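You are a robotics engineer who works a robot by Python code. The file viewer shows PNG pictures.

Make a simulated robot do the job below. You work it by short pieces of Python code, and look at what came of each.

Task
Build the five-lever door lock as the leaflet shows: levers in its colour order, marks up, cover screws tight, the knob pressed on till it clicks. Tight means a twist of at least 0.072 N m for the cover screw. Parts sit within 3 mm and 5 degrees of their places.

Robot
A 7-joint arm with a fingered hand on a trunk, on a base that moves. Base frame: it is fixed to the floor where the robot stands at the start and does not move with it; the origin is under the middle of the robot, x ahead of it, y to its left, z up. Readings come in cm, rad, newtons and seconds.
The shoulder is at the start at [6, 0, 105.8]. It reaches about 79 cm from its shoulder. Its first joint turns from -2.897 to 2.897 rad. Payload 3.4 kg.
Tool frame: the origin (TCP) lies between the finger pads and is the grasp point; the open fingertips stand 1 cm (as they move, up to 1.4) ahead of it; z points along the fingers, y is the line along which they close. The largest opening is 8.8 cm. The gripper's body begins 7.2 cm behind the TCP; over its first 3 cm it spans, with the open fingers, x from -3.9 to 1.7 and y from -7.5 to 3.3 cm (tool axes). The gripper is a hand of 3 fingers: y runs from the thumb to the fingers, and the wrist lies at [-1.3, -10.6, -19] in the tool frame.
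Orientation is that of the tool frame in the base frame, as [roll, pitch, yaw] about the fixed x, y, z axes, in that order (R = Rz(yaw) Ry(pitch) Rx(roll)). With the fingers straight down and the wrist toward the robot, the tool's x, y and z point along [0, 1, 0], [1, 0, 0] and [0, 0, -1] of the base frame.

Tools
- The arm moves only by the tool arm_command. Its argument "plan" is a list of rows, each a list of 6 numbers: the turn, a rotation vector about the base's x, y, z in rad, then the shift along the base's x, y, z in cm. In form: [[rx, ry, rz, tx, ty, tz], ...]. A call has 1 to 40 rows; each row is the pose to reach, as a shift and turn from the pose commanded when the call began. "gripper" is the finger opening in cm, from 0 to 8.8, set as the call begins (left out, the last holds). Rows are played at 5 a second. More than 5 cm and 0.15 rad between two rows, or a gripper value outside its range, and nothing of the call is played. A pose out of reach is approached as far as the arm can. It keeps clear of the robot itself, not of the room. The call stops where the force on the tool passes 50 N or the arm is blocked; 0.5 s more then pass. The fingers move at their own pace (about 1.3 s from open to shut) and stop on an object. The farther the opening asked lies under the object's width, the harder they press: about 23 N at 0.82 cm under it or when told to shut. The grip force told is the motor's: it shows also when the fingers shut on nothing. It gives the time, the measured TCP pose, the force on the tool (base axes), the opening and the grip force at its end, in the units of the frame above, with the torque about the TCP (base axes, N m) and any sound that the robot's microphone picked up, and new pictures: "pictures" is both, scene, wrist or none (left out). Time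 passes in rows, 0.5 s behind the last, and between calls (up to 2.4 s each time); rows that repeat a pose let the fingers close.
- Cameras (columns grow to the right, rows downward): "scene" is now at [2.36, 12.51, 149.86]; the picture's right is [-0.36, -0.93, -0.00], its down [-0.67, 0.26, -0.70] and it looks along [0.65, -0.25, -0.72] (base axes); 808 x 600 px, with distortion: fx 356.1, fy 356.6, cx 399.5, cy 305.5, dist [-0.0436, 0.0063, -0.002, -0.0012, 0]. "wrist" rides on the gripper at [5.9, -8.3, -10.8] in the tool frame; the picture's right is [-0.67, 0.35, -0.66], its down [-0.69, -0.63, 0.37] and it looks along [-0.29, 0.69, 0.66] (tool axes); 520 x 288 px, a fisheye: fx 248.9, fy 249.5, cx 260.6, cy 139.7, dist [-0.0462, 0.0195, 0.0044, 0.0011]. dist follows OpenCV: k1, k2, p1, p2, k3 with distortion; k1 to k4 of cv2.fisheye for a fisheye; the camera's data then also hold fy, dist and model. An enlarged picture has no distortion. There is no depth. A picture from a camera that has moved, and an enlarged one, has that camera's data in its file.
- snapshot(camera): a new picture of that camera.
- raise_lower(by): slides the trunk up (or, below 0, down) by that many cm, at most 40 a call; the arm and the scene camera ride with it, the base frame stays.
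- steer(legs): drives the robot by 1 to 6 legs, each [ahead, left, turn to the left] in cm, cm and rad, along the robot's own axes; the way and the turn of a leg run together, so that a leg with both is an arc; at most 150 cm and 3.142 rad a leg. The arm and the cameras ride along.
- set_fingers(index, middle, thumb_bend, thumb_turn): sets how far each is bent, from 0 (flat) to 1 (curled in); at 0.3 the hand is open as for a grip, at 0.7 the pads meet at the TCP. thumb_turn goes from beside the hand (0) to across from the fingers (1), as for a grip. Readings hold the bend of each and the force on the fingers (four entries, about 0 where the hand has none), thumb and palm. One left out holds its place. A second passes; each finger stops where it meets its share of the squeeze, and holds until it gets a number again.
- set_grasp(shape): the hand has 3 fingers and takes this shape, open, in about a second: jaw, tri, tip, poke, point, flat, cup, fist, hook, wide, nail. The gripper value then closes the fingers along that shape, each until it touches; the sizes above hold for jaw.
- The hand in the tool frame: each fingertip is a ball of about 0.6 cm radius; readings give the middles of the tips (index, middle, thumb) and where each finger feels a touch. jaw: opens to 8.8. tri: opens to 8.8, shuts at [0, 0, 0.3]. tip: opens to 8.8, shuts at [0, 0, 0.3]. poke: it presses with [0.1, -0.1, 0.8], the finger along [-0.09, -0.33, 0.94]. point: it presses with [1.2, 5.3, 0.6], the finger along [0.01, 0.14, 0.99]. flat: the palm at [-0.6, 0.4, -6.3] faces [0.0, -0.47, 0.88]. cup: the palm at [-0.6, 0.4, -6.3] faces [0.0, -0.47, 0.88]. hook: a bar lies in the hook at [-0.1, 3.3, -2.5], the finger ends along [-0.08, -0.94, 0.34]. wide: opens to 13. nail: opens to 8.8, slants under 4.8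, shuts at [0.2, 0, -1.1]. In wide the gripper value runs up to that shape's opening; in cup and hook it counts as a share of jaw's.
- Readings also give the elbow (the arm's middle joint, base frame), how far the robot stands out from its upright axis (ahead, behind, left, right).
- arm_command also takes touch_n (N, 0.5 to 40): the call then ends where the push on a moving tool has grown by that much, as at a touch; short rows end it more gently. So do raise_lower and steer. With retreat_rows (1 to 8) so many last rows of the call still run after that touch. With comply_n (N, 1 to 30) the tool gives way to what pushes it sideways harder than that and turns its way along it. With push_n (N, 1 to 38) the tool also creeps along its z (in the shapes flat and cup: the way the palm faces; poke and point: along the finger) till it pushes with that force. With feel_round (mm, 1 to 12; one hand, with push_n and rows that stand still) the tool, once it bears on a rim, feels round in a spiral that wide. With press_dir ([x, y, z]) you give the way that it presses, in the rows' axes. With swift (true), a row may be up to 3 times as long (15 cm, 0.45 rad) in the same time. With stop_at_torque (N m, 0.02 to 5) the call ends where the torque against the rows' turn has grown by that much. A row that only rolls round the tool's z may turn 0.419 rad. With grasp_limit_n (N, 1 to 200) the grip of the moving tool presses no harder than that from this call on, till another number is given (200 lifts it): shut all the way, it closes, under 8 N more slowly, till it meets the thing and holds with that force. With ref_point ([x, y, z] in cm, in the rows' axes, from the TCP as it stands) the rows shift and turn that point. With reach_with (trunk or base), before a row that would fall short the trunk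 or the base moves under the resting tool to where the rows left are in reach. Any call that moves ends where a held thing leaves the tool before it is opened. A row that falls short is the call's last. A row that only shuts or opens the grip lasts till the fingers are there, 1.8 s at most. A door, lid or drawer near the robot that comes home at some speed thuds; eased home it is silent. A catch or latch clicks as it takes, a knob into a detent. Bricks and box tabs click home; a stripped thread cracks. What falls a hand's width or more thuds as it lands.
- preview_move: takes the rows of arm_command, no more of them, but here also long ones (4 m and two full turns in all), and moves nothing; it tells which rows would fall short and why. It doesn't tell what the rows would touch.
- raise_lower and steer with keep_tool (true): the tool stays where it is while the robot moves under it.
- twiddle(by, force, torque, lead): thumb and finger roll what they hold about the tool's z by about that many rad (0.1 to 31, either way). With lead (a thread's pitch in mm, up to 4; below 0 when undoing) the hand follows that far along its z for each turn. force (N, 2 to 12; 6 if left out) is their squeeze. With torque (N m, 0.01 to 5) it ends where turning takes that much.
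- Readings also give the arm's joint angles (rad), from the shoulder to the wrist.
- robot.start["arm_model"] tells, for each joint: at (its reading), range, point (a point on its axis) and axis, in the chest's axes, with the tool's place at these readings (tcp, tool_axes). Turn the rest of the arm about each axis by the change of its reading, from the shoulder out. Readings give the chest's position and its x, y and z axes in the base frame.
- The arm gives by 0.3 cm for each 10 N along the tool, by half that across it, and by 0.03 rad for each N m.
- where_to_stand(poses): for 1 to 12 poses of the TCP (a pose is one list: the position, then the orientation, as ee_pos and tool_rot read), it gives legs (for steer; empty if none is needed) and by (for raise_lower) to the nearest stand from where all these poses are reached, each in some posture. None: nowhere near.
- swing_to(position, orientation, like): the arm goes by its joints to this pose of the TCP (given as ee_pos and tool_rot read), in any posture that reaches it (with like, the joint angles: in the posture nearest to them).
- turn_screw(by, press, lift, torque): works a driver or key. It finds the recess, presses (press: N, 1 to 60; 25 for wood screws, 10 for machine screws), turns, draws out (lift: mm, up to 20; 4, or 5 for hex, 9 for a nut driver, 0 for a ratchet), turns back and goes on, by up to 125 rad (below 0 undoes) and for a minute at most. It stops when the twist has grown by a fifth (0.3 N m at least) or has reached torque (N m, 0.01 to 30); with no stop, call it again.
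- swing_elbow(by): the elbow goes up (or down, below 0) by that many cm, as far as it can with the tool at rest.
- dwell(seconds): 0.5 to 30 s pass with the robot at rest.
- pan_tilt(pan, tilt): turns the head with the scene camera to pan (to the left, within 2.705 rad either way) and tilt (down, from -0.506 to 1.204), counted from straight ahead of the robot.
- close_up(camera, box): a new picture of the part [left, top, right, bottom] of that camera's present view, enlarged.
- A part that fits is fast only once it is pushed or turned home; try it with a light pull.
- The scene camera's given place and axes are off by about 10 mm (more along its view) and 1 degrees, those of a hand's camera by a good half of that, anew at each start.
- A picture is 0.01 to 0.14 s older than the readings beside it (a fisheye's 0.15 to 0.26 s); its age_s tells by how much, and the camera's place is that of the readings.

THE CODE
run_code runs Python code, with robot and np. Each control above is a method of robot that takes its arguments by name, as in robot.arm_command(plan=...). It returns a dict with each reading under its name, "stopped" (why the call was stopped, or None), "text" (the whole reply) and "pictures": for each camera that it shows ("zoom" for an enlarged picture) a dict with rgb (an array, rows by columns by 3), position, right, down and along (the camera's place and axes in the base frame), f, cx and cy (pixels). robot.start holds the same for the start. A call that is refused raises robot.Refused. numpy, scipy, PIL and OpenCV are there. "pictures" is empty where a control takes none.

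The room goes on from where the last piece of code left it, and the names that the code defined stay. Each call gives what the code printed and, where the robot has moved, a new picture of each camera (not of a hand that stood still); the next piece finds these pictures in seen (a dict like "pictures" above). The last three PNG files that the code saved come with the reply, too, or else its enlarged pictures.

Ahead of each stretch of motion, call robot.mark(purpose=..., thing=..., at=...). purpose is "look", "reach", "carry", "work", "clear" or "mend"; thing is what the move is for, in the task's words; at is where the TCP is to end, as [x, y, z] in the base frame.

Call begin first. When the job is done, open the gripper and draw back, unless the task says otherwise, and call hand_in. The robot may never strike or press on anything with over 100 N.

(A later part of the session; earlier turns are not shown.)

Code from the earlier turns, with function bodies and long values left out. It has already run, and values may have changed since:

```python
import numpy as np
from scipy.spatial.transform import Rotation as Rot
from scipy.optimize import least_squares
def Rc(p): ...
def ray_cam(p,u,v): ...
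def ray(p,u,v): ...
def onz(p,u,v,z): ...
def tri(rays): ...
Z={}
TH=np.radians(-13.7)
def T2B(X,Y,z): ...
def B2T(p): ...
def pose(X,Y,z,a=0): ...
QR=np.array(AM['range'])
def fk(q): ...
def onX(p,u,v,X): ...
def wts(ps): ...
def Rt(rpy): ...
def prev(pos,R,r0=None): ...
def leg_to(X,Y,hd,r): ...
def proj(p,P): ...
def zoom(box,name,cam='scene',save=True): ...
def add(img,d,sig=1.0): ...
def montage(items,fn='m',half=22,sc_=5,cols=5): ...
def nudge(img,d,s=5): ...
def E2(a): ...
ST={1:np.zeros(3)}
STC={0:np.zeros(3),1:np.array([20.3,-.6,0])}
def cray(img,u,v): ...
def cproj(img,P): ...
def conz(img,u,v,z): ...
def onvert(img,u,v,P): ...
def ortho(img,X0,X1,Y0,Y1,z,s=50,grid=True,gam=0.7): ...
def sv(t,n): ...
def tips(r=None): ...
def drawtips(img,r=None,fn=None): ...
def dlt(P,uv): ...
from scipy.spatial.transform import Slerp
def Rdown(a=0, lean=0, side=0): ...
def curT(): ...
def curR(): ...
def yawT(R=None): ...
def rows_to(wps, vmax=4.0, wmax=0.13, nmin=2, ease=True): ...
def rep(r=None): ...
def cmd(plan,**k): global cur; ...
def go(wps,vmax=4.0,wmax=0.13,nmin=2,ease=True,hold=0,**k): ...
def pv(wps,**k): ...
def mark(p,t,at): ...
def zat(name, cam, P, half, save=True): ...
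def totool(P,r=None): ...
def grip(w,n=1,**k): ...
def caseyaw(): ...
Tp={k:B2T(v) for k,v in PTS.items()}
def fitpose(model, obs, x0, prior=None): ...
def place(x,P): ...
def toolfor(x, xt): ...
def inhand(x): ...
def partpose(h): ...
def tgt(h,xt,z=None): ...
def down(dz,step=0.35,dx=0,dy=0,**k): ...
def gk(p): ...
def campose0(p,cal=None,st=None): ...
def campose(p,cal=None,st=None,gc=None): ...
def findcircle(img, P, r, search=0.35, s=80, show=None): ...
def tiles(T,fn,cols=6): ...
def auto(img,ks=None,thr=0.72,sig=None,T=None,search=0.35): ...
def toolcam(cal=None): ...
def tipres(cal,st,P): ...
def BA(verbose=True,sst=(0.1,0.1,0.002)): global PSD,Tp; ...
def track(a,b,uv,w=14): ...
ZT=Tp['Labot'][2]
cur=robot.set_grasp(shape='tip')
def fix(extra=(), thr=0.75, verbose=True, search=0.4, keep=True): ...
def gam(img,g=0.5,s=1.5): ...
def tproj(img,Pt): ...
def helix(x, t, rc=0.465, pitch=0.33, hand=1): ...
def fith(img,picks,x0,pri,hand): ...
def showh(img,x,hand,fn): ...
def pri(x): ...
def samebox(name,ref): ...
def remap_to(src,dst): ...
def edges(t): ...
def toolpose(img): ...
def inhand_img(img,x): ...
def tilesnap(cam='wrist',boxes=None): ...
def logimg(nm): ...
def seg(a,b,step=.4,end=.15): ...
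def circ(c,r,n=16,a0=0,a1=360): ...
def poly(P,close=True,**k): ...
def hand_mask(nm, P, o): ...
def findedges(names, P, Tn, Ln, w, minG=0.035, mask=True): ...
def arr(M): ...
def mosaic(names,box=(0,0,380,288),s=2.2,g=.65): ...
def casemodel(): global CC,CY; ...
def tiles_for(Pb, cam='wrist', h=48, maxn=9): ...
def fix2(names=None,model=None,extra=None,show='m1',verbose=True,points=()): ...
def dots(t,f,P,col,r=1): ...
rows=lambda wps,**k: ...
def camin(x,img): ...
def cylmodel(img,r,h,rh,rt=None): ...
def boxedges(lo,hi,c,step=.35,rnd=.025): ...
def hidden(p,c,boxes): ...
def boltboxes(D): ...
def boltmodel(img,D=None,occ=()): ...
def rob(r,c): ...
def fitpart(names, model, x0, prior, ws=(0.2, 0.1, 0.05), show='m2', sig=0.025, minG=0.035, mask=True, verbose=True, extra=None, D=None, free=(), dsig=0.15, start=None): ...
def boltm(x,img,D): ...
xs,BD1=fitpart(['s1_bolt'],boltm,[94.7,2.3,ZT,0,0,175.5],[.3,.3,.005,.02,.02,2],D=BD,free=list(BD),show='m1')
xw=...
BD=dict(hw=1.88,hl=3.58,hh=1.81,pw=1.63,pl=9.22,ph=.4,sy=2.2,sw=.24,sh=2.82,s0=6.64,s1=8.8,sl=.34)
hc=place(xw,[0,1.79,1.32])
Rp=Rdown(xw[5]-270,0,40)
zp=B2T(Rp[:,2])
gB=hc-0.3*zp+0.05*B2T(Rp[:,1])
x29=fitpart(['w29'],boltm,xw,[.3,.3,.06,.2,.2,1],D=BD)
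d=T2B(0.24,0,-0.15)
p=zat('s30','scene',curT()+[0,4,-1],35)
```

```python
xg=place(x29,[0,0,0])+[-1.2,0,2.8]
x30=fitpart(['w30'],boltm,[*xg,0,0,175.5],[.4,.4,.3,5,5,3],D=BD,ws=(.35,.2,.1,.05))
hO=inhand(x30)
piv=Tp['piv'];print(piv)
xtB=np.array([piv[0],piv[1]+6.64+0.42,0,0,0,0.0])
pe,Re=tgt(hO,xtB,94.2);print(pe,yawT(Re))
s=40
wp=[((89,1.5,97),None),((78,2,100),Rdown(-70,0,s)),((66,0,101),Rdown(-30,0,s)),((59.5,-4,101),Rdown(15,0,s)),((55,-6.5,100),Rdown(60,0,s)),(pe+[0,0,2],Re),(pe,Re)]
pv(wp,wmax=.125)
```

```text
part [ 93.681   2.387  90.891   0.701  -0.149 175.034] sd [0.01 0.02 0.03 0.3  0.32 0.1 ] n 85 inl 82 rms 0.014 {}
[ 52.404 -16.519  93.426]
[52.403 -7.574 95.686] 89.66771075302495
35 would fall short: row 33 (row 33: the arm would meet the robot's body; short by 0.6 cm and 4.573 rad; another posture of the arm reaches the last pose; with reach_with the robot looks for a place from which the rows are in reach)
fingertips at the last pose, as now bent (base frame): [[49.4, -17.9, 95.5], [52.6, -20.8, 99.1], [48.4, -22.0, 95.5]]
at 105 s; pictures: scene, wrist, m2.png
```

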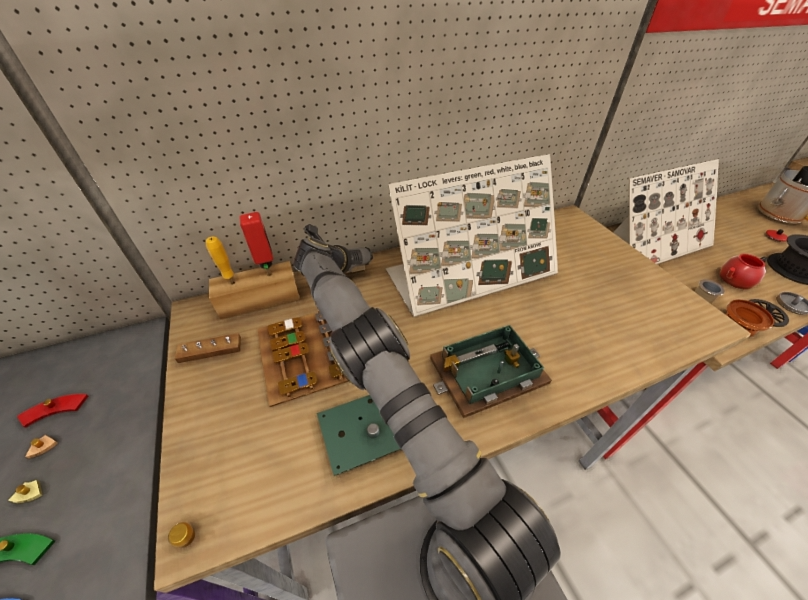

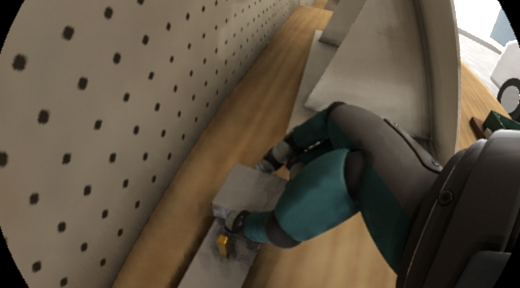

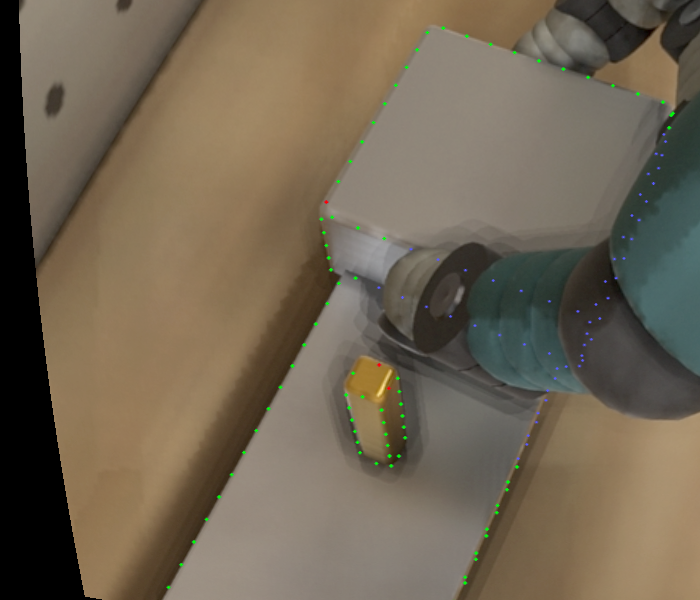

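```python
_rows_to=rows_to
def unwrap(rows):
    prev=np.zeros(3);out=[]
    for r in rows:
        v=np.array(r[:3]);n=np.linalg.norm(v)
        if n>1e-6:
            w=v*(n-2*np.pi)/n
            if np.linalg.norm(w-prev)<np.linalg.norm(v-prev): v=w
        prev=v;out.append([float(x) for x in v]+list(r[3:]))
    return out
def rows_to(*a,**k): return unwrap(_rows_to(*a,**k))
pv(wp+[tgt(hO,xtB,89.8)],wmax=.125)
```

```text
37 every row is in reach
fingertips at the last pose, as now bent (base frame): [[49.4, -17.9, 91.1], [52.6, -20.8, 94.7], [48.4, -22.0, 91.1]]
at 105 s; pictures: scene, wrist
```

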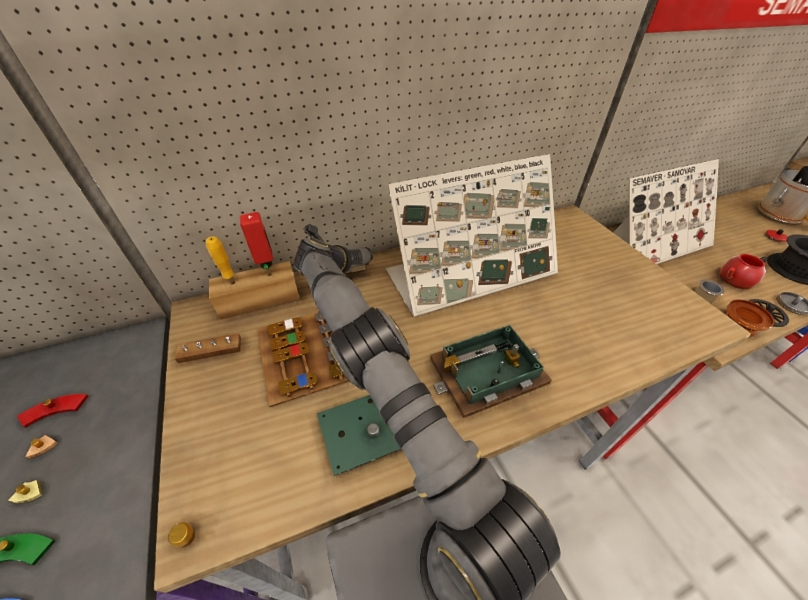

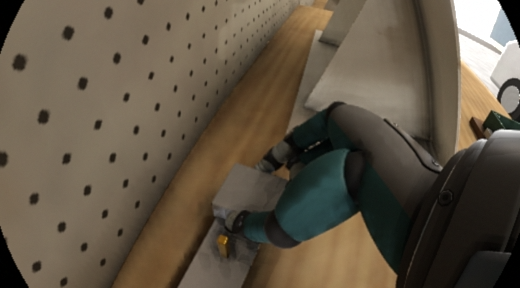

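```python
go(wp,wmax=.125)
TL=fix2(show='m1')
p=zoom([165,140,305,288],'w31','wrist');p['tips']=cur['fingertips']
p=zoom([430,318,540,405],'s31')
```

```text
t 113.0 T [52.389 -7.804 96.75 ] yaw 89.69 tilt [-37.    -0.81] F [-0.3  0.1 -0.2] w 0.53 g 0.0 stop stopped in row 35: the held thing left the tool; the commanded pose is now the measured one
   q [-1.826, -1.11, -1.859, 1.546, -0.354, 1.869, -1.21] elbow [ 34.9 -18.3 116.4] chest z 105.8 tips [[0.11, 0.86, 0.33], [-0.66, -0.32, -3.97], [0.0, -0.83, 0.17]] ff [0.0, 0.0, 0.0, 0.0, 0.1, 0.1]
    joints allow a turn about the tool's z of: [3.665, -0.349] | stopped in row 35: the held thing left the tool; the commanded pose is now the measured one
fix2 n 53 inl 45 rms 0.015 T [52.377 -7.821 96.727] read [52.389 -7.804 96.75 ] yaw 89.71 g [0.03 0.04 0.04] [-0.04  0.1   0.04]
at 113 s; pictures: scene, wrist, m1.png, w31.png, s31.png
```

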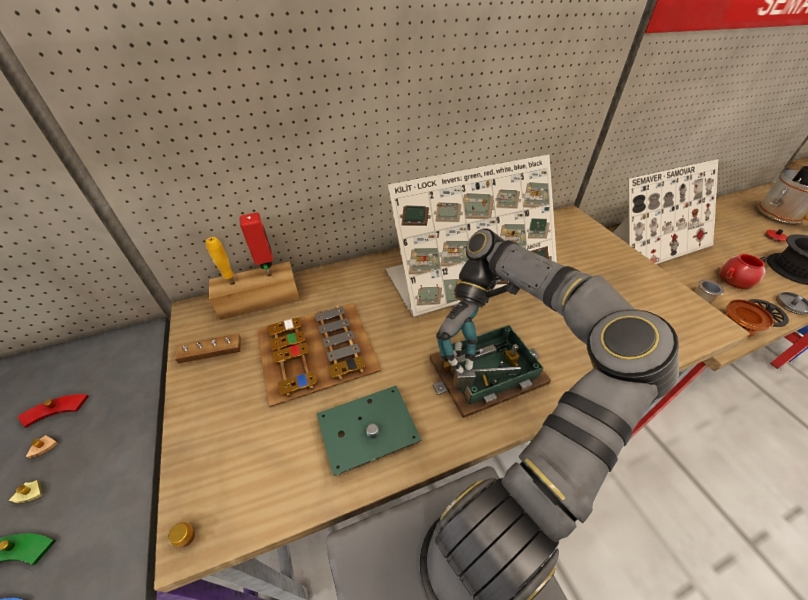

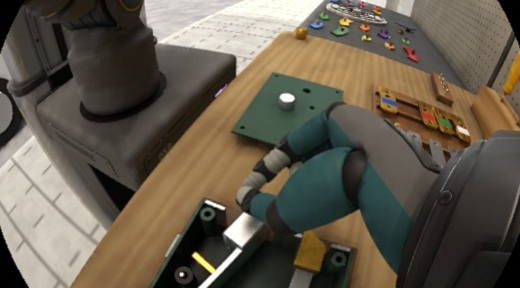

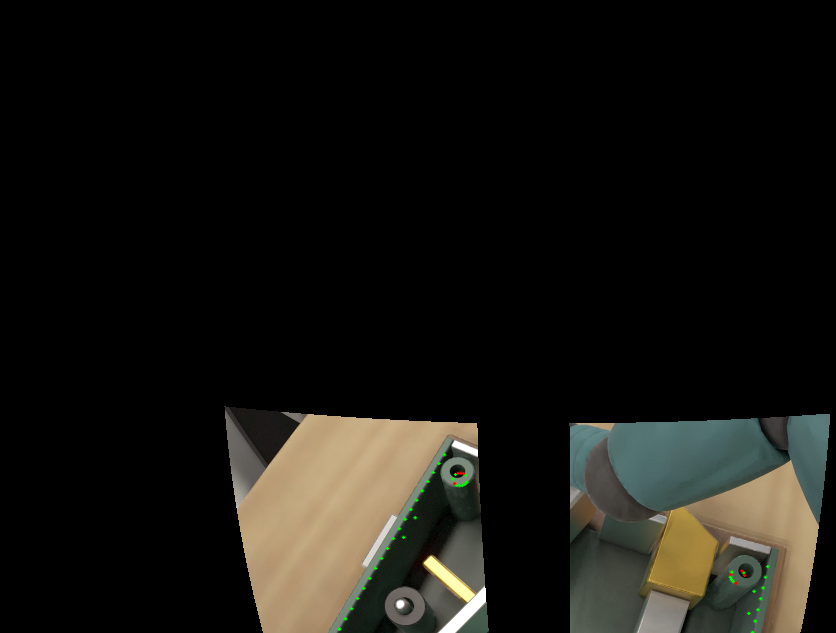

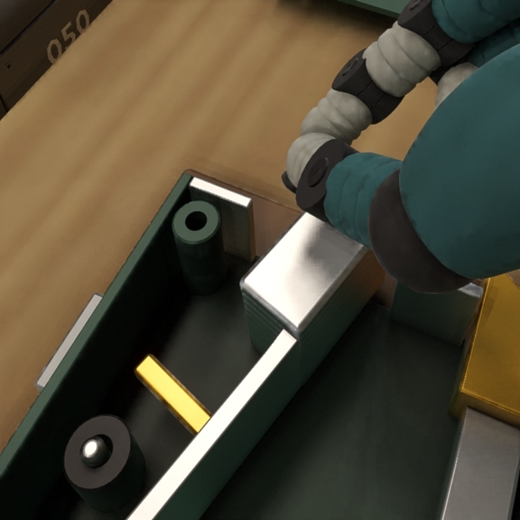

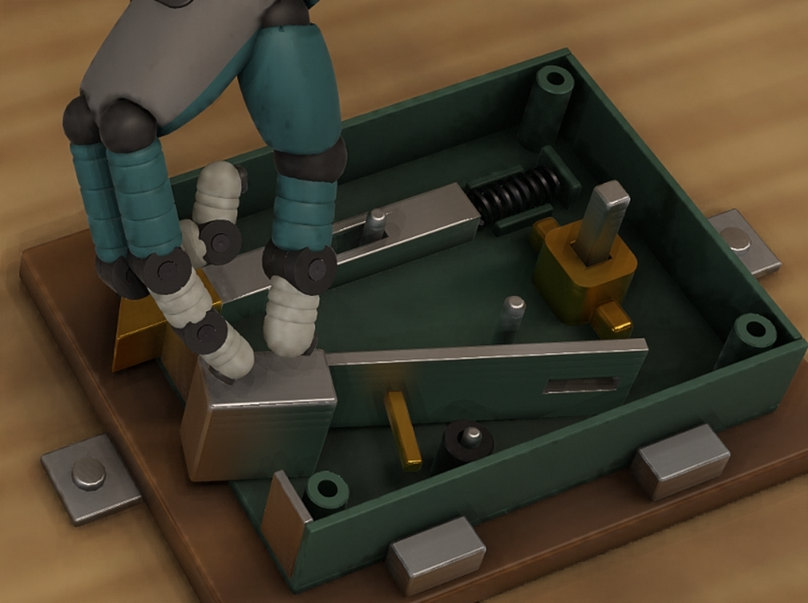

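```python
mark('mend','bolt',(52.4,-7.9,93))
Z['w31']['tips']=cur['fingertips']
print(auto('s31',['bBR','bFR','bFL']))
# bolt frame: x across, y to the head, z up(stump)
BM={'hTs':(1.88,0,1.81),'hTo':(1.88,3.58,1.81),'hBo':(1.88,3.58,0),'hBs':(1.88,0,0),'tT':(1.63,-9.22,.4),'tB':(1.63,-9.22,0),'st':(0,-2.2,2.82),'hTo2':(-1.88,3.58,1.81)}
ob=[('s31','hTs',335,400),('s31','hTo',211,404),('s31','hBo',204,356),('s31','tT',648,351),('s31','tB',646,340),('s31','st',413,466),('s31','hTo2',190,480),('w31','hTs',241,286),('w31','st',144,364),('w31','hBs',301,337)]
xf=fitpose(BM,ob,[53,-10,91.7,0,-89,-13])
print({k:place(xf,v) for k,v in BM.items()})
```

```text
['bBR', 'bFR', 'bFL']
pose [  52.906  -10.52    91.898 -118.188  -93.273  100.648] sd [ 0.017  0.021  0.039 11.014  0.37  10.872] res(mm) [1.1 0.5 2.8 0.4 0.5 0.3 0.6 0.7 0.3 1. ]
{'hTs': array([ 51.2  , -10.081,  93.824]), 'hTo': array([52.28 , -6.673, 94.004]), 'hBo': array([54.006, -7.217, 93.955]), 'hBs': array([ 52.926, -10.625,  93.775]), 'tT': array([ 49.761, -19.269,  93.072]), 'tB': array([ 50.142, -19.39 ,  93.061]), 'st': array([ 49.554, -11.767,  91.863]), 'hTo2': array([52.24 , -6.462, 90.25 ])}
at 113 s; pictures: none, as the robot has not moved
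```

```python
RY=Rot.from_euler('y',-90,degrees=True).as_matrix()
def side2flat(x):
    A=Rot.from_euler('xyz',x[3:],degrees=True).as_matrix()@RY;return A
def boltside(x,img,D):
    c=RY.T@camin(x,img);B=boltboxes(D);M=[]
    for lo,hi in B: M+=boxedges(lo,hi,c)
    M+=poly([(-D['sl'],-D['s0'],D['ph']),(D['sl'],-D['s0'],D['ph']),(D['sl'],-D['s1'],D['ph']),(-D['sl'],-D['s1'],D['ph'])],step=.25) if c[2]>0 else []
    return [(RY@p,RY@t,l) for p,t,l in M if not hidden(p,c,B)]
A=Rot.from_euler('xyz',xf[3:],degrees=True).as_matrix()@RY.T;x0=np.r_[xf[:3],Rot.from_matrix(A).as_euler('xyz',degrees=True)];print(x0)
xS=fitpart(['s31','w31'],boltside,x0,[.3,.3,.2,3,3,3],D=BD)
# own IK: joint margins for a stand
CHEST=np.array([19.8,4.2,105.75])
def ik(p,R,ch,q0):
    pc=np.array(p)-ch;Rc_=E2(-TH)@R
    def res(q):
        t,RR,_=fk(q);return np.r_[t-pc,Rot.from_matrix(RR@Rc_.T).as_rotvec()*20,0.02*(q-q0),3*np.maximum(0,q-(QR[:,1]-.12)),3*np.maximum(0,QR[:,0]+.12-q)]
    r=least_squares(res,np.clip(q0,QR[:,0]+.01,QR[:,1]-.01),bounds=(QR[:,0],QR[:,1]));return r.x,np.abs(r.fun[:6]).max()
AS=side2flat(xS);pin=xS[:3]+AS@np.array([0.05,1.79,1.2]);print('pinch',pin)
def Rgrip(A,s): return E2(TH)@A@E2(-TH)@Rdown(90,0,s)
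q=np.array(cur['joint angles'])
for s in (35,40,45):
  R1=Rgrip(AS,s);R2=Rdown(90,0,s)
  for dy,dx,dz in ((0,0,0),(0,0,5.5),(3,0,5.5),(5,0,0),(5,0,5.5),(8,0,5.5)):
    ch=CHEST+[dx,dy,dz];qq=q
    q2,e2=ik([52.4,-7.6,91.3],R2,ch,q)
    for f in(.25,.5,.75,1): qq,e1=ik(pin,Slerp([0,1],Rot.from_matrix([R2,R1]))(f).as_matrix(),ch,qq)
    print(s,(dy,dz),'start',qq.round(2),'%.2f'%e1,'end',q2.round(2),'%.2f'%e2)
```

```text
[ 52.906 -10.52   91.898   2.886   1.546 -17.501]
part [ 52.889 -10.514  91.877   1.74   -0.417 -17.572] sd [0.   0.   0.01 0.1  0.11 0.06] n 274 inl 248 rms 0.021 {}
pinch [52.284 -8.447 91.972]
35 (0, 0) start [-0.58 -1.1  -1.73  2.57  0.07  0.52 -2.88] 1.09 end [-1.79 -1.18 -1.9   1.62 -0.45  1.72 -1.29] 0.00
35 (0, 5.5) start [-0.64 -1.27 -1.97  2.57 -0.19  0.39 -2.88] 0.52 end [-1.82 -1.27 -1.99  1.6  -0.53  1.64 -1.34] 0.00
35 (3, 5.5) start [-0.6  -1.35 -1.93  2.51 -0.38  0.45 -2.7 ] 0.02 end [-1.82 -1.29 -2.    1.51 -0.55  1.71 -1.4 ] 0.00
35 (5, 0) start [-0.52 -1.35 -1.7   2.49 -0.39  0.59 -2.51] 0.01 end [-1.78 -1.21 -1.93  1.46 -0.5   1.84 -1.4 ] 0.00
35 (5, 5.5) start [-0.61 -1.35 -1.92  2.44 -0.34  0.5  -2.74] 0.00 end [-1.82 -1.3  -2.01  1.45 -0.57  1.75 -1.44] 0.00
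35 (8, 5.5) start [-0.65 -1.35 -1.92  2.33 -0.28  0.57 -2.78] 0.00 end [-1.83 -1.32 -2.03  1.33 -0.6   1.82 -1.51] 0.00
40 (0, 0) start [-0.61 -0.96 -1.68  2.57  0.22  0.53 -2.88] 0.77 end [-1.84 -1.2  -1.94  1.56 -0.43  1.78 -1.26] 0.00
40 (0, 5.5) start [-0.71 -1.14 -1.94  2.57 -0.03  0.38 -2.88] 0.38 end [-1.88 -1.3  -2.02  1.53 -0.52  1.71 -1.3 ] 0.00
40 (3, 5.5) start [-0.62 -1.35 -1.88  2.5  -0.52  0.49 -2.46] 0.02 end [-1.87 -1.32 -2.03  1.44 -0.54  1.77 -1.36] 0.00
40 (5, 0) start [-0.56 -1.35 -1.65  2.46 -0.48  0.64 -2.32] 0.01 end [-1.86 -1.2  -2.01  1.4  -0.46  1.89 -1.38] 0.00
40 (5, 5.5) start [-0.64 -1.35 -1.87  2.43 -0.47  0.54 -2.51] 0.00 end [-1.88 -1.33 -2.04  1.37 -0.56  1.82 -1.4 ] 0.00
40 (8, 5.5) start [-0.67 -1.35 -1.87  2.32 -0.4   0.61 -2.57] 0.00 end [-1.9  -1.34 -2.08  1.25 -0.57  1.89 -1.49] 0.00
45 (0, 0) start [-0.62 -0.82 -1.64  2.57  0.35  0.56 -2.88] 0.41 end [-1.9  -1.23 -1.97  1.5  -0.42  1.84 -1.21] 0.00
45 (0, 5.5) start [-0.76 -1.02 -1.9   2.57  0.09  0.38 -2.86] 0.15 end [-1.94 -1.33 -2.05  1.47 -0.5   1.77 -1.26] 0.00
45 (3, 5.5) start [-0.66 -1.35 -1.83  2.48 -0.63  0.54 -2.26] 0.01 end [-1.93 -1.35 -2.06  1.37 -0.53  1.84 -1.32] 0.00
45 (5, 0) start [-0.61 -1.35 -1.61  2.43 -0.55  0.7  -2.16] 0.00 end [-2.06 -1.05 -2.36  1.33 -0.23  1.89 -1.53] 0.00
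45 (5, 5.5) start [-0.68 -1.35 -1.82  2.41 -0.57  0.59 -2.32] 0.00 end [-1.94 -1.35 -2.09  1.3  -0.53  1.88 -1.38] 0.00
45 (8, 5.5) start [-0.71 -1.35 -1.83  2.3  -0.5   0.65 -2.39] 0.00 end [-2.08 -1.23 -2.4   1.17 -0.34  1.89 -1.61] 0.00
at 113 s; pictures: m2.png
```

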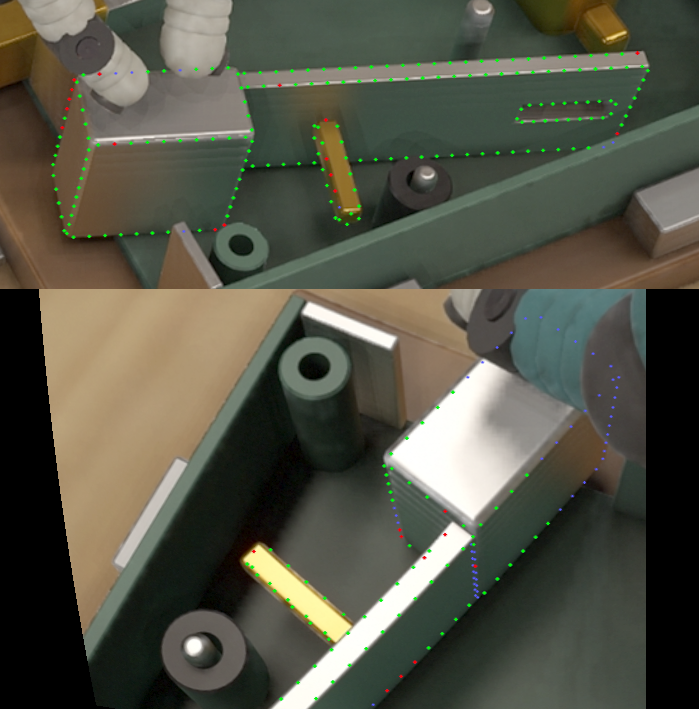

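```python
mark('mend','bolt',pin)
cur=robot.raise_lower(by=5.5);rep()
cur=robot.steer(legs=[[0.0,6.0,0.0]]);rep();print(cur['robot x, y, heading'],B2T([*cur['robot x, y, heading'][:2],0]),cur['trunk travel left (down, up)'])
STAND=2;STC[2]=np.array([*cur['robot x, y, heading'][:2],0.]);ST[2]=np.zeros(3)
sB=42;R1=Rgrip(AS,sB);z1=B2T(R1[:,2]);g1=pin-0.28*z1
wp=[((52,-4,101.5),Rdown(84,0,15)),((49,-6.8,99),Rdown(76,0,-28)),(g1-4.5*z1,R1)]
pv(wp+[(g1,R1),(g1+[0,0,4.5],R1)])
p=zoom([425,300,585,420],'s32')
```

```text
t 114.5 T [ 52.34   -7.816 102.1  ] yaw 89.69 tilt [-37.    -0.81] F [ 0.4 -0.3  0.6] w 0.0 g 22.1 stop None
   q [-1.822, -1.119, -1.847, 1.545, -0.361, 1.876, -1.199] elbow [ 34.9 -18.1 121.3] chest z 111.09 tips [[0.43, -1.05, -0.41], [-0.68, -0.11, -4.36], [-0.32, 0.86, -0.44]] ff [0.1, 0.1, 0.0, 0.0, 0.0, 0.0]
t 115.8 T [ 52.337  -1.806 102.14 ] yaw 89.57 tilt [-37.    -0.73] F [ 0.4  0.2 -0.9] w 0.0 g 21.8 stop None
   q [-1.822, -1.117, -1.847, 1.545, -0.36, 1.876, -1.199] elbow [ 35.  -12.2 121.6] chest z 111.18 tips [[0.43, -1.05, -0.41], [-0.87, 0.17, -4.6], [-0.38, 1.05, -0.4]] ff [0.1, 0.0, 0.0, 0.1, 0.0, 0.0]
[21.87, 5.24, -0.246] [20.007 10.271  0.   ] [-58.5, 0.5]
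18 would fall short: row 14, 15, 16, 17, 18 (row 14: the arm would meet the robot's body; short by 0.5 cm and 0.052 rad; another posture of the arm reaches the last pose; with reach_with the robot looks for a place from which the rows are in reach)
fingertips at the last pose, as now bent (base frame): [[47.6, -21.1, 96.6], [46.2, -18.9, 100.3], [49.2, -19.6, 97.3]]
at 116 s; pictures: scene, wrist, s32.png
```

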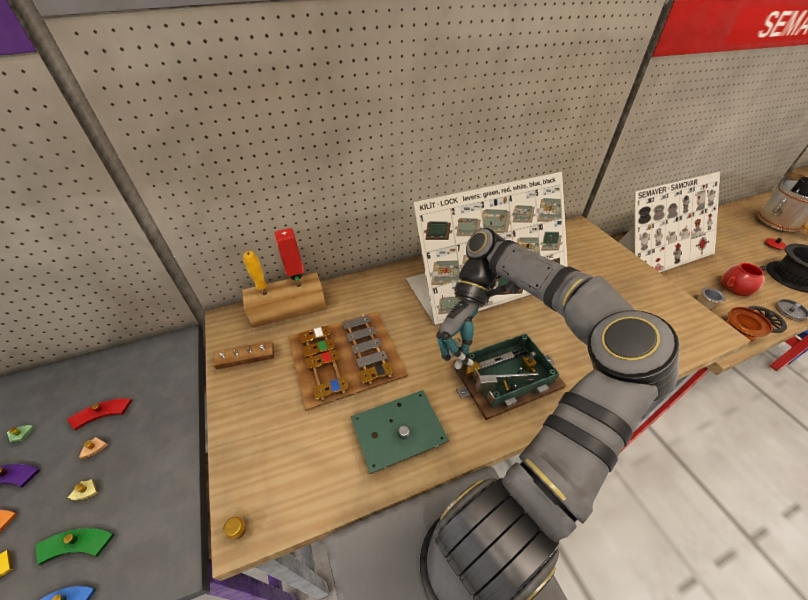

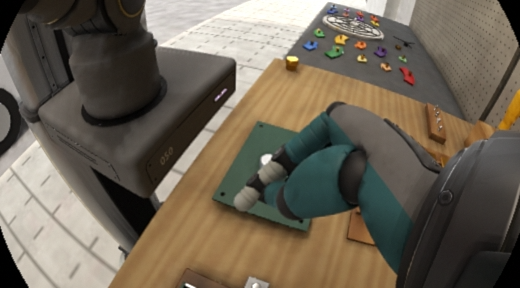

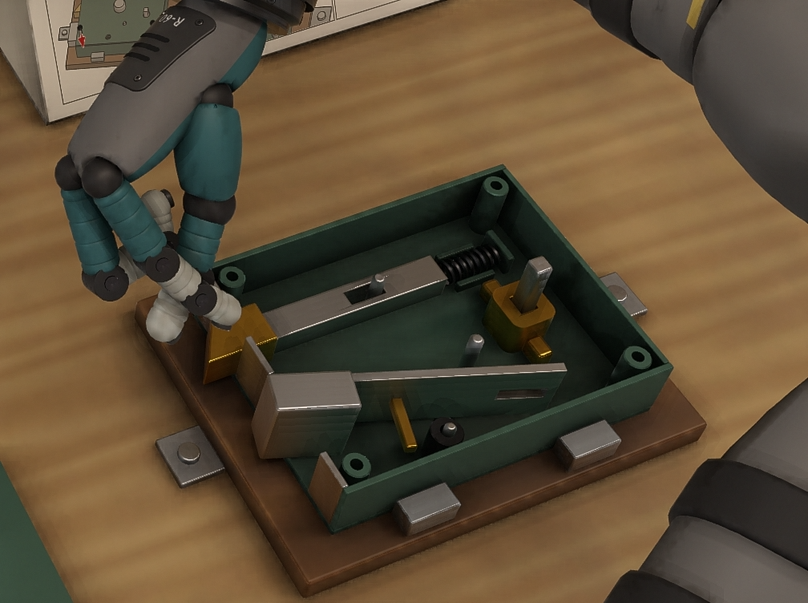

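```python
print(auto('s32'))
CHEST=np.array([19.85,10.2,111.15])
def allik(p,R,n=60,seed=0):
    rng=np.random.default_rng(seed);out=[]
    for i in range(n):
        q0=rng.uniform(QR[:,0],QR[:,1]);q,e=ik(p,R,CHEST,q0)
        if e<.05: out.append(np.r_[q,fk(q)[2][3]+CHEST])
    return np.array(out)
for s in (42,50):
    S_=allik(g1,Rgrip(AS,s));S_=S_[S_[:,-1]>110];print(s);print(S_[np.argsort(S_[:,-2])].round(2))
for s in (42,45,48,52):
    R1=Rgrip(AS,s);z1=B2T(R1[:,2]);g1=pin-0.28*z1
    print(s,end=' ');pv([((52,-4,101.5),Rdown(84,0,15)),((50,-7,98),Rdown(76,0,-25)),(g1-3*z1+[.5,0,.5],R1),(g1,R1),(g1+[0,0,4.5],R1)])
```

```text
['bBL', 'bBR', 'bFL', 'bFR', 'pinL', 'piv', 'small']
42
[[  2.43   1.14   1.23   2.39  -0.09   0.53  -2.79   9.85  -8.07 121.05]
 [ -0.71  -1.16  -1.9    2.39  -0.12   0.53  -2.76   9.64  -8.06 120.68]
 [ -0.69  -1.21  -1.88   2.39  -0.24   0.54  -2.66   8.92  -8.04 119.36]
 [  2.41   1.09   1.21   2.39   0.02   0.53  -2.88  10.59  -8.04 122.2 ]
 [  2.41   1.09   1.21   2.39   0.02   0.53  -2.88  10.59  -8.04 122.2 ]
 [  2.41   1.09   1.21   2.39   0.02   0.53  -2.88  10.59  -8.04 122.2 ]
 [  2.41   1.09   1.21   2.39   0.02   0.53  -2.88  10.59  -8.04 122.2 ]
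 [  2.41   1.09   1.21   2.39   0.02   0.53  -2.88  10.58  -8.04 122.2 ]
 [ -0.74  -1.09  -1.93   2.39   0.02   0.53  -2.88  10.59  -8.03 122.2 ]
 [ -0.74  -1.09  -1.93   2.39   0.02   0.53  -2.88  10.59  -8.03 122.2 ]
 [ -0.74  -1.09  -1.93   2.39   0.02   0.53  -2.88  10.59  -8.03 122.2 ]
 [  2.48   1.29   1.29   2.39   2.74  -0.57   0.62   8.01  -7.97 117.39]
 [  2.48   1.29   1.29   2.39   2.74  -0.57   0.62   8.01  -7.97 117.39]
 [ -0.66  -1.29  -1.86   2.39   2.74  -0.57   0.62   8.01  -7.95 117.39]
 [ -0.65  -1.35  -1.84   2.39  -0.49   0.59  -2.45   7.52  -7.85 116.11]
 [ -0.65  -1.35  -1.84   2.39  -0.49   0.59  -2.45   7.52  -7.85 116.1 ]
 [ -0.65  -1.35  -1.84   2.39  -0.49   0.59  -2.45   7.52  -7.85 116.1 ]
 [  2.31   0.91   1.12   2.39  -2.74  -0.57  -0.06  13.7   -7.68 126.04]
 [ -0.83  -0.91  -2.02   2.39  -2.74  -0.57  -0.06  13.71  -7.67 126.04]
 [ -0.83  -0.91  -2.02   2.39  -2.74  -0.57  -0.06  13.71  -7.67 126.04]
 [  2.22   0.78   1.03   2.39   0.64   0.63   2.88  16.44  -7.14 128.47]
 [  2.22   0.78   1.03   2.39   0.64   0.63   2.88  16.44  -7.14 128.47]
 [  2.22   0.78   1.03   2.39   0.64   0.63   2.88  16.44  -7.14 128.47]
 [  2.06   0.63   0.87   2.39  -2.26  -0.74  -0.45  20.3   -6.15 130.95]
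 [  1.9    0.54   0.71   2.39  -2.13  -0.83  -0.53  23.05  -5.33 132.17]
 [  1.76   0.49   0.57   2.39   1.09   0.89   2.56  24.98  -4.7  132.79]
 [  1.42   0.43   0.24   2.39   1.21   1.02   2.49  28.77  -3.34 133.51]
 [  1.41   0.43   0.22   2.39  -1.93  -1.03  -0.66  28.88  -3.3  133.52]
 [  1.34   0.42   0.16   2.39   1.24   1.05   2.48  29.56  -3.03 133.58]
 [  1.33   0.42   0.14   2.39   1.24   1.05   2.48  29.68  -2.99 133.59]
 [  1.17   0.41  -0.02   2.39   1.28   1.11   2.45  31.26  -2.36 133.63]
 [  1.13   0.42  -0.06   2.39   1.29   1.12   2.45  31.63  -2.21 133.62]
 [  1.11   0.42  -0.08   2.39   1.3    1.13   2.45  31.8   -2.14 133.62]
 [  1.02   0.42  -0.17   2.39  -1.82  -1.16  -0.7   32.67  -1.78 133.57]
 [  1.     0.42  -0.19   2.39  -1.81  -1.17  -0.7   32.86  -1.7  133.55]
 [  0.96   0.43  -0.23   2.39  -1.8   -1.18  -0.71  33.25  -1.54 133.52]
 [  0.92   0.43  -0.27   2.39   1.35   1.2    2.43  33.66  -1.36 133.47]
 [  0.54   0.52  -0.65   2.39  -1.68  -1.36  -0.74  38.     0.62 132.46]
 [ -2.65  -0.54   2.45   2.39  -1.67  -1.39  -0.74  38.64   0.94 132.22]
 [ -2.65  -0.54   2.45   2.39   1.47   1.39   2.4   38.64   0.94 132.22]
 [  0.12   0.81  -1.06   2.39   1.66   1.7    2.4   45.52   4.73 127.82]
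 [  0.11   0.83  -1.07   2.39   1.68   1.72   2.4   45.86   4.94 127.48]
 [  0.01   1.01  -1.18   2.39   1.79   1.89   2.43  48.68   6.9  123.93]]
50
[[ -0.71  -1.34  -1.78   2.35  -0.61   0.67  -2.19   8.83  -9.01 116.47]
 [ -0.71  -1.35  -1.78   2.35  -0.62   0.68  -2.18   8.78  -9.   116.31]
 [  2.4    1.21   1.32   2.35   2.74  -0.62   0.78  10.08  -8.95 119.65]
 [  2.4    1.21   1.32   2.35   2.74  -0.62   0.78  10.08  -8.95 119.65]
 [  2.4    1.21   1.32   2.35   2.74  -0.62   0.78  10.08  -8.94 119.65]
 [ -0.74  -1.21  -1.82   2.35   2.74  -0.62   0.78  10.08  -8.94 119.65]
 [ -0.77  -1.12  -1.85   2.35  -0.23   0.59  -2.5   11.17  -8.76 121.76]
 [  2.36   1.09   1.28   2.35  -0.18   0.59  -2.55  11.58  -8.68 122.46]
 [ -0.8   -1.04  -1.88   2.35  -0.09   0.58  -2.62  12.18  -8.54 123.39]
 [  2.33   1.     1.24   2.35  -0.02   0.58  -2.68  12.78  -8.41 124.24]
 [ -0.85  -0.92  -1.94   2.35   0.15   0.58  -2.82  14.18  -8.02 125.99]
 [  2.29   0.91   1.19   2.35   0.18   0.59  -2.84  14.4   -7.97 126.23]
 [  2.27   0.88   1.18   2.35   0.22   0.59  -2.88  14.8   -7.85 126.67]
 [  2.27   0.88   1.18   2.35   0.22   0.59  -2.88  14.8   -7.85 126.67]
 [  2.27   0.88   1.18   2.35   0.22   0.59  -2.88  14.8   -7.85 126.67]
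 [  2.27   0.88   1.18   2.35   0.22   0.59  -2.88  14.8   -7.85 126.67]
 [  2.27   0.88   1.18   2.35   0.22   0.59  -2.88  14.8   -7.85 126.68]
 [ -0.87  -0.88  -1.96   2.35   0.22   0.59  -2.88  14.8   -7.84 126.67]
 [  2.22   0.79   1.12   2.35  -2.74  -0.62   0.11  16.6   -7.29 128.41]
 [ -0.92  -0.79  -2.02   2.35  -2.74  -0.62   0.11  16.6   -7.28 128.41]
 [ -0.92  -0.79  -2.02   2.35  -2.74  -0.62   0.11  16.6   -7.28 128.41]
 [  1.96   0.55   0.85   2.35  -2.33  -0.76  -0.21  22.4   -5.18 132.18]
 [  1.89   0.51   0.77   2.35   0.87   0.8    2.88  23.59  -4.7  132.68]
 [  1.89   0.51   0.77   2.35   0.87   0.8    2.88  23.59  -4.7  132.68]
 [  1.84   0.49   0.72   2.35  -2.24  -0.82  -0.28  24.21  -4.45 132.91]
 [  1.66   0.43   0.54   2.35   1.     0.89   2.79  26.48  -3.5  133.59]
 [  1.35   0.38   0.22   2.35  -2.03  -0.99  -0.42  29.49  -2.17 134.08]
 [  1.27   0.38   0.14   2.35   1.14   1.01   2.71  30.19  -1.85 134.13]
 [  1.26   0.38   0.13   2.35   1.14   1.01   2.71  30.26  -1.82 134.13]
 [  1.06   0.38  -0.07   2.35   1.19   1.07   2.68  31.93  -1.04 134.15]
 [  1.04   0.38  -0.09   2.35   1.2    1.08   2.68  32.11  -0.96 134.15]
 [  0.99   0.38  -0.15   2.35   1.21   1.09   2.67  32.54  -0.76 134.12]
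 [  0.94   0.38  -0.2    2.35  -1.91  -1.11  -0.48  32.99  -0.54 134.09]
 [  0.94   0.38  -0.2    2.35  -1.91  -1.11  -0.48  32.99  -0.54 134.09]
 [  0.86   0.39  -0.28   2.35  -1.89  -1.14  -0.49  33.7   -0.2  134.02]
 [  0.8    0.4   -0.34   2.35   1.26   1.16   2.65  34.23   0.06 133.95]
 [  0.55   0.45  -0.59   2.35  -1.81  -1.25  -0.53  36.74   1.31 133.42]
 [  0.49   0.47  -0.65   2.35  -1.79  -1.28  -0.53  37.44   1.67 133.21]
 [ -2.69  -0.48   2.45   2.35  -1.77  -1.3   -0.54  37.94   1.94 133.03]
 [ -2.69  -0.48   2.45   2.35   1.37   1.3    2.61  37.94   1.94 133.04]
 [  0.04   0.81  -1.13   2.35   1.6    1.65   2.57  45.7    6.34 128.06]
 [  0.03   0.82  -1.13   2.35   1.6    1.66   2.57  45.79   6.4  127.96]
 [ -0.08   1.06  -1.27   2.35   1.75   1.89   2.6   49.4    8.88 122.94]]
42 18 every row is in reach
fingertips at the last pose, as now bent (base frame): [[47.6, -21.1, 96.6], [46.2, -18.9, 100.3], [49.2, -19.6, 97.3]]
45 18 every row is in reach
fingertips at the last pose, as now bent (base frame): [[47.7, -21.1, 96.6], [46.4, -19.0, 100.5], [49.2, -19.6, 97.3]]
48 17 every row is in reach
fingertips at the last pose, as now bent (base frame): [[47.7, -21.1, 96.7], [46.6, -19.2, 100.6], [49.2, -19.6, 97.3]]
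52 16 every row is in reach
fingertips at the last pose, as now bent (base frame): [[47.7, -21.1, 96.7], [46.8, -19.3, 100.8], [49.3, -19.6, 97.3]]
at 116 s; pictures: scene, wrist
```

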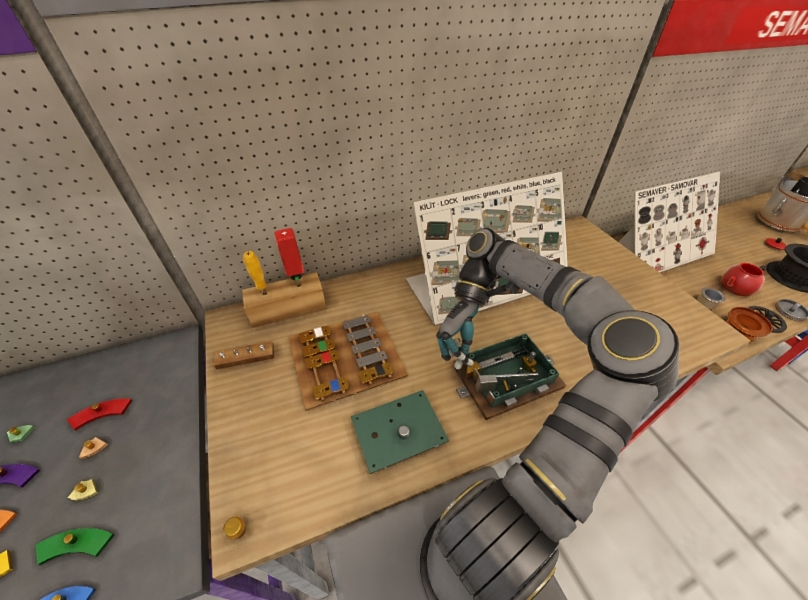

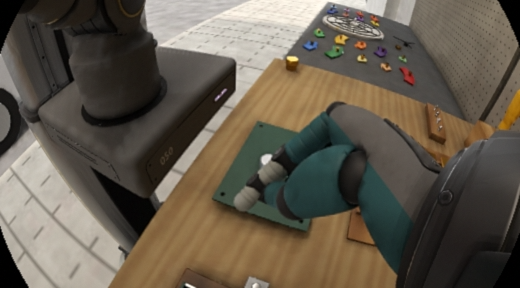

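```python
sB=43;R1=Rgrip(AS,sB);z1=B2T(R1[:,2]);g1=pin-0.28*z1;R2=Rdown(90,0,sB)
mid=Slerp([0,1],Rot.from_matrix([R1,R2]))(.5).as_matrix()
ap=[((52,-4,101.5),Rdown(84,0,15)),((50,-7,98.5),Rdown(76,0,-25)),(g1-3*z1+[.5,0,.8],R1)]
pl=[(p_,R_) for p_,R_ in ap]+[(g1,R1),(g1+[0,0,4.5],R1),((52.4,-8,97),mid),((52.4,-7.7,95.7),R2),((52.4,-7.7,91.3),R2)]
print(robot.preview_move(plan=rows(pl))['text'])
go(ap,gripper=4.5,vmax=3)
TL=fix2(show='m1')
p=zoom([140,130,300,288],'w33','wrist');p['tips']=cur['fingertips']
p=zat('s33','scene',pin,45)
```

```text
every row is in reach
fingertips at the last pose, as now bent (base frame): [[48.9, -20.9, 91.9], [52.8, -20.6, 94.1], [50.0, -19.0, 91.3]]
t 121.1 T [50.51  -7.738 94.93 ] yaw 70.84 tilt [ 40.57 -11.34] F [-0.1  0.2 -0.4] w 4.44 g 0.0 stop None
   q [-0.642, -0.918, -1.829, 2.452, 0.213, 0.621, -2.965] elbow [ 10.9  -5.4 126.4] chest z 111.09 tips [[0.0, 2.89, 0.29], [-0.86, -0.3, -4.07], [-0.06, -3.0, 0.3]] ff [0.1, 0.0, 0.1, 0.1, 0.1, 0.0]
    joints allow a turn about the tool's z of: [0.0, -1.745]
fix2 n 58 inl 58 rms 0.013 T [50.527 -7.731 95.095] read [50.51  -7.738 94.93 ] yaw 70.87 g [-0.09 -0.04  0.  ] [-0.    0.12  0.05]
at 121 s; pictures: scene, wrist, m1.png, w33.png, s33.png
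```

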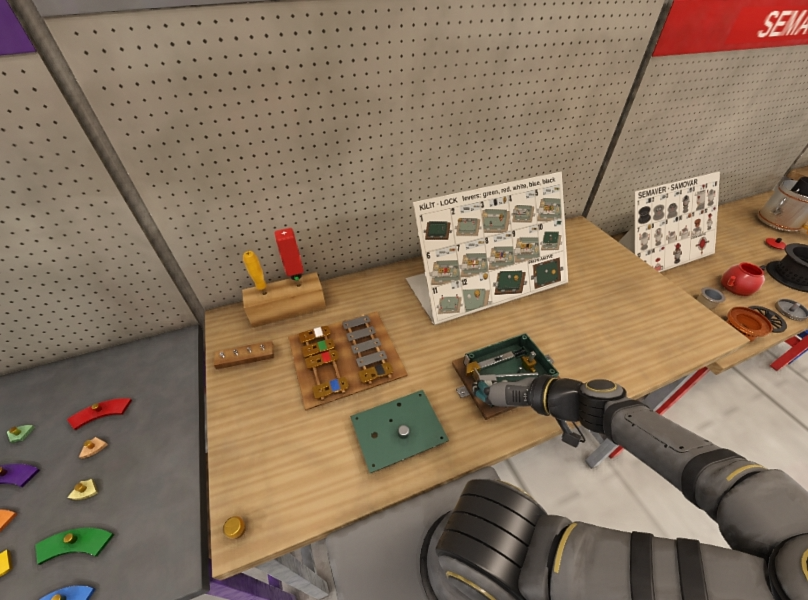

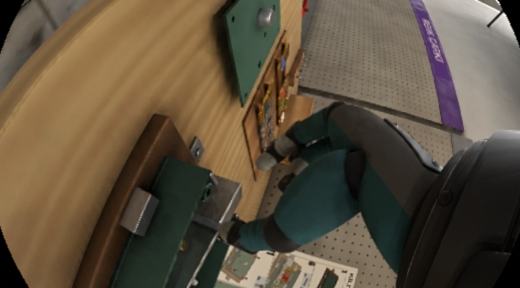

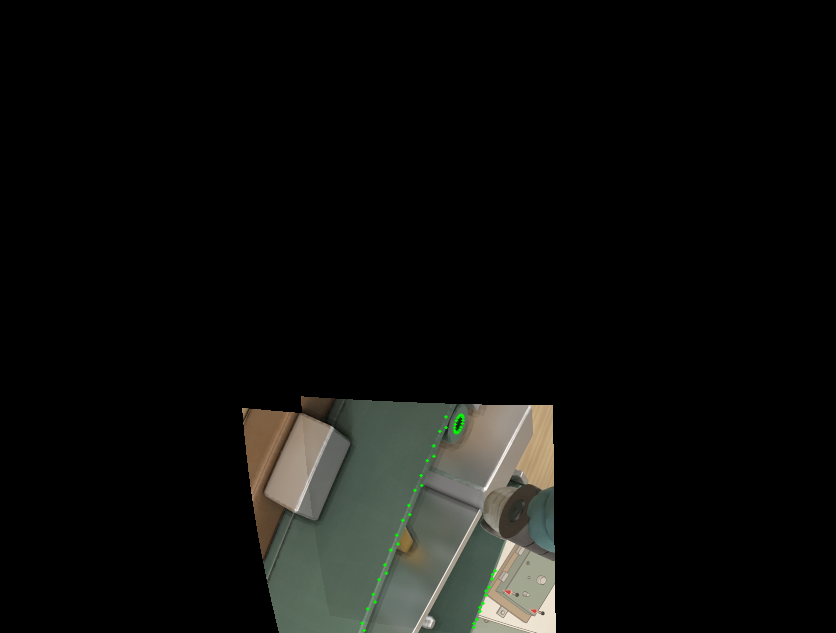

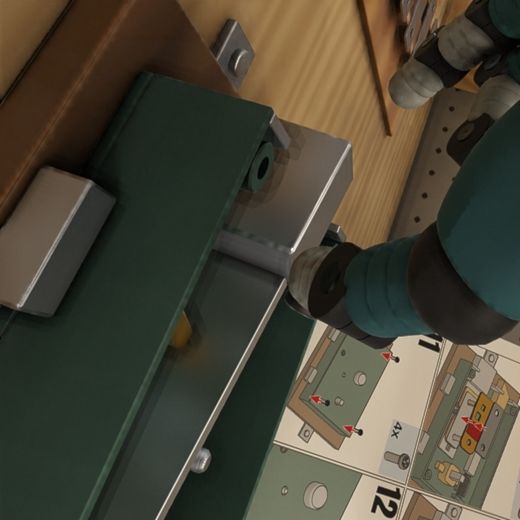

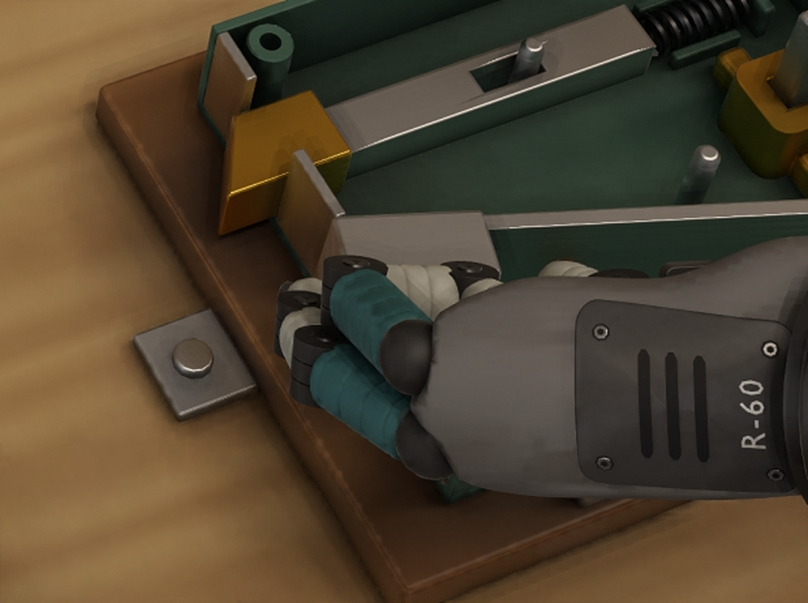

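```python
Z['s32']['tips']=cur['fingertips']
BA(False);print(ST)
xS=fitpart(['s32'],boltside,xS,[.3,.3,.1,3,3,3],D=BD,show=None)
TL=fix2(TL,show=None)
xw33=fitpart(['w33'],boltside,xS,[.1,.1,.1,.3,.3,.3],D=BD,show='m2')
AS=side2flat(xS);pin=xw33[:3]+AS@np.array([0.05,1.79,1.18]);R1=Rgrip(AS,sB);z1=B2T(R1[:,2]);g1=pin-0.28*z1+0.05*B2T(R1[:,1]);print(pin,g1)
go([(g1-1.3*z1+[.1,0,.2],R1),(g1,R1)],vmax=.7,touch_n=3.5)
TL=fix2(show=None)
p=zoom([140,130,300,288],'w34','wrist');p['tips']=cur['fingertips']
print('pinch point in the bolt frame',AS.T@(curT()+0.28*z1-xw33[:3]))
```

```text
BA rms 0.58 bad [('w1_rack', 'S2r', [-3.1, -0.4])]
{1: array([0., 0., 0.]), 0: array([-0.018, -0.007, -0.   ]), 2: array([-0.003,  0.007, -0.   ])}
part [ 52.933 -10.547  91.805   2.333  -0.411 -17.359] sd [0.03 0.03 0.07 0.15 0.14 0.09] n 180 inl 158 rms 0.019 {}
fix2 n 58 inl 57 rms 0.012 T [50.523 -7.734 95.097] read [50.51  -7.738 94.93 ] yaw 70.88 g [-0.1  -0.04  0.  ] [-0.    0.11  0.06]
part [ 53.042 -10.58   91.745   2.37   -0.688 -17.42 ] sd [0.04 0.01 0.01 0.12 0.24 0.26] n 70 inl 61 rms 0.021 {}
[52.448 -8.522 91.86 ] [52.264 -8.421 92.051]
t 123.3 T [52.23  -8.461 91.87 ] yaw 69.63 tilt [ 40.7  -11.53] F [-0.1  0.2  1.4] w 4.45 g 0.1 stop None
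   q [-0.747, -1.119, -1.916, 2.384, -0.052, 0.531, -2.791] elbow [ 10.3  -8.4 121.3] chest z 111.05 tips [[0.0, 2.89, 0.29], [-0.86, -0.3, -4.07], [-0.06, -3.0, 0.3]] ff [0.1, 0.0, 0.0, 0.0, 0.7, 0.1]
    touch: [-, -, [-0.5, -3.22, 0.97]] | joints allow a turn about the tool's z of: [0.175, -1.92]
fix2 n 46 inl 41 rms 0.019 T [52.319 -8.586 92.052] read [52.23  -8.461 91.87 ] yaw 69.38 g [-0.02 -0.47 -0.01] [-0.05  0.04 -0.15]
pinch point in the bolt frame [0.056 1.698 1.078]
at 123 s; pictures: scene, wrist, m2.png, w34.png
```

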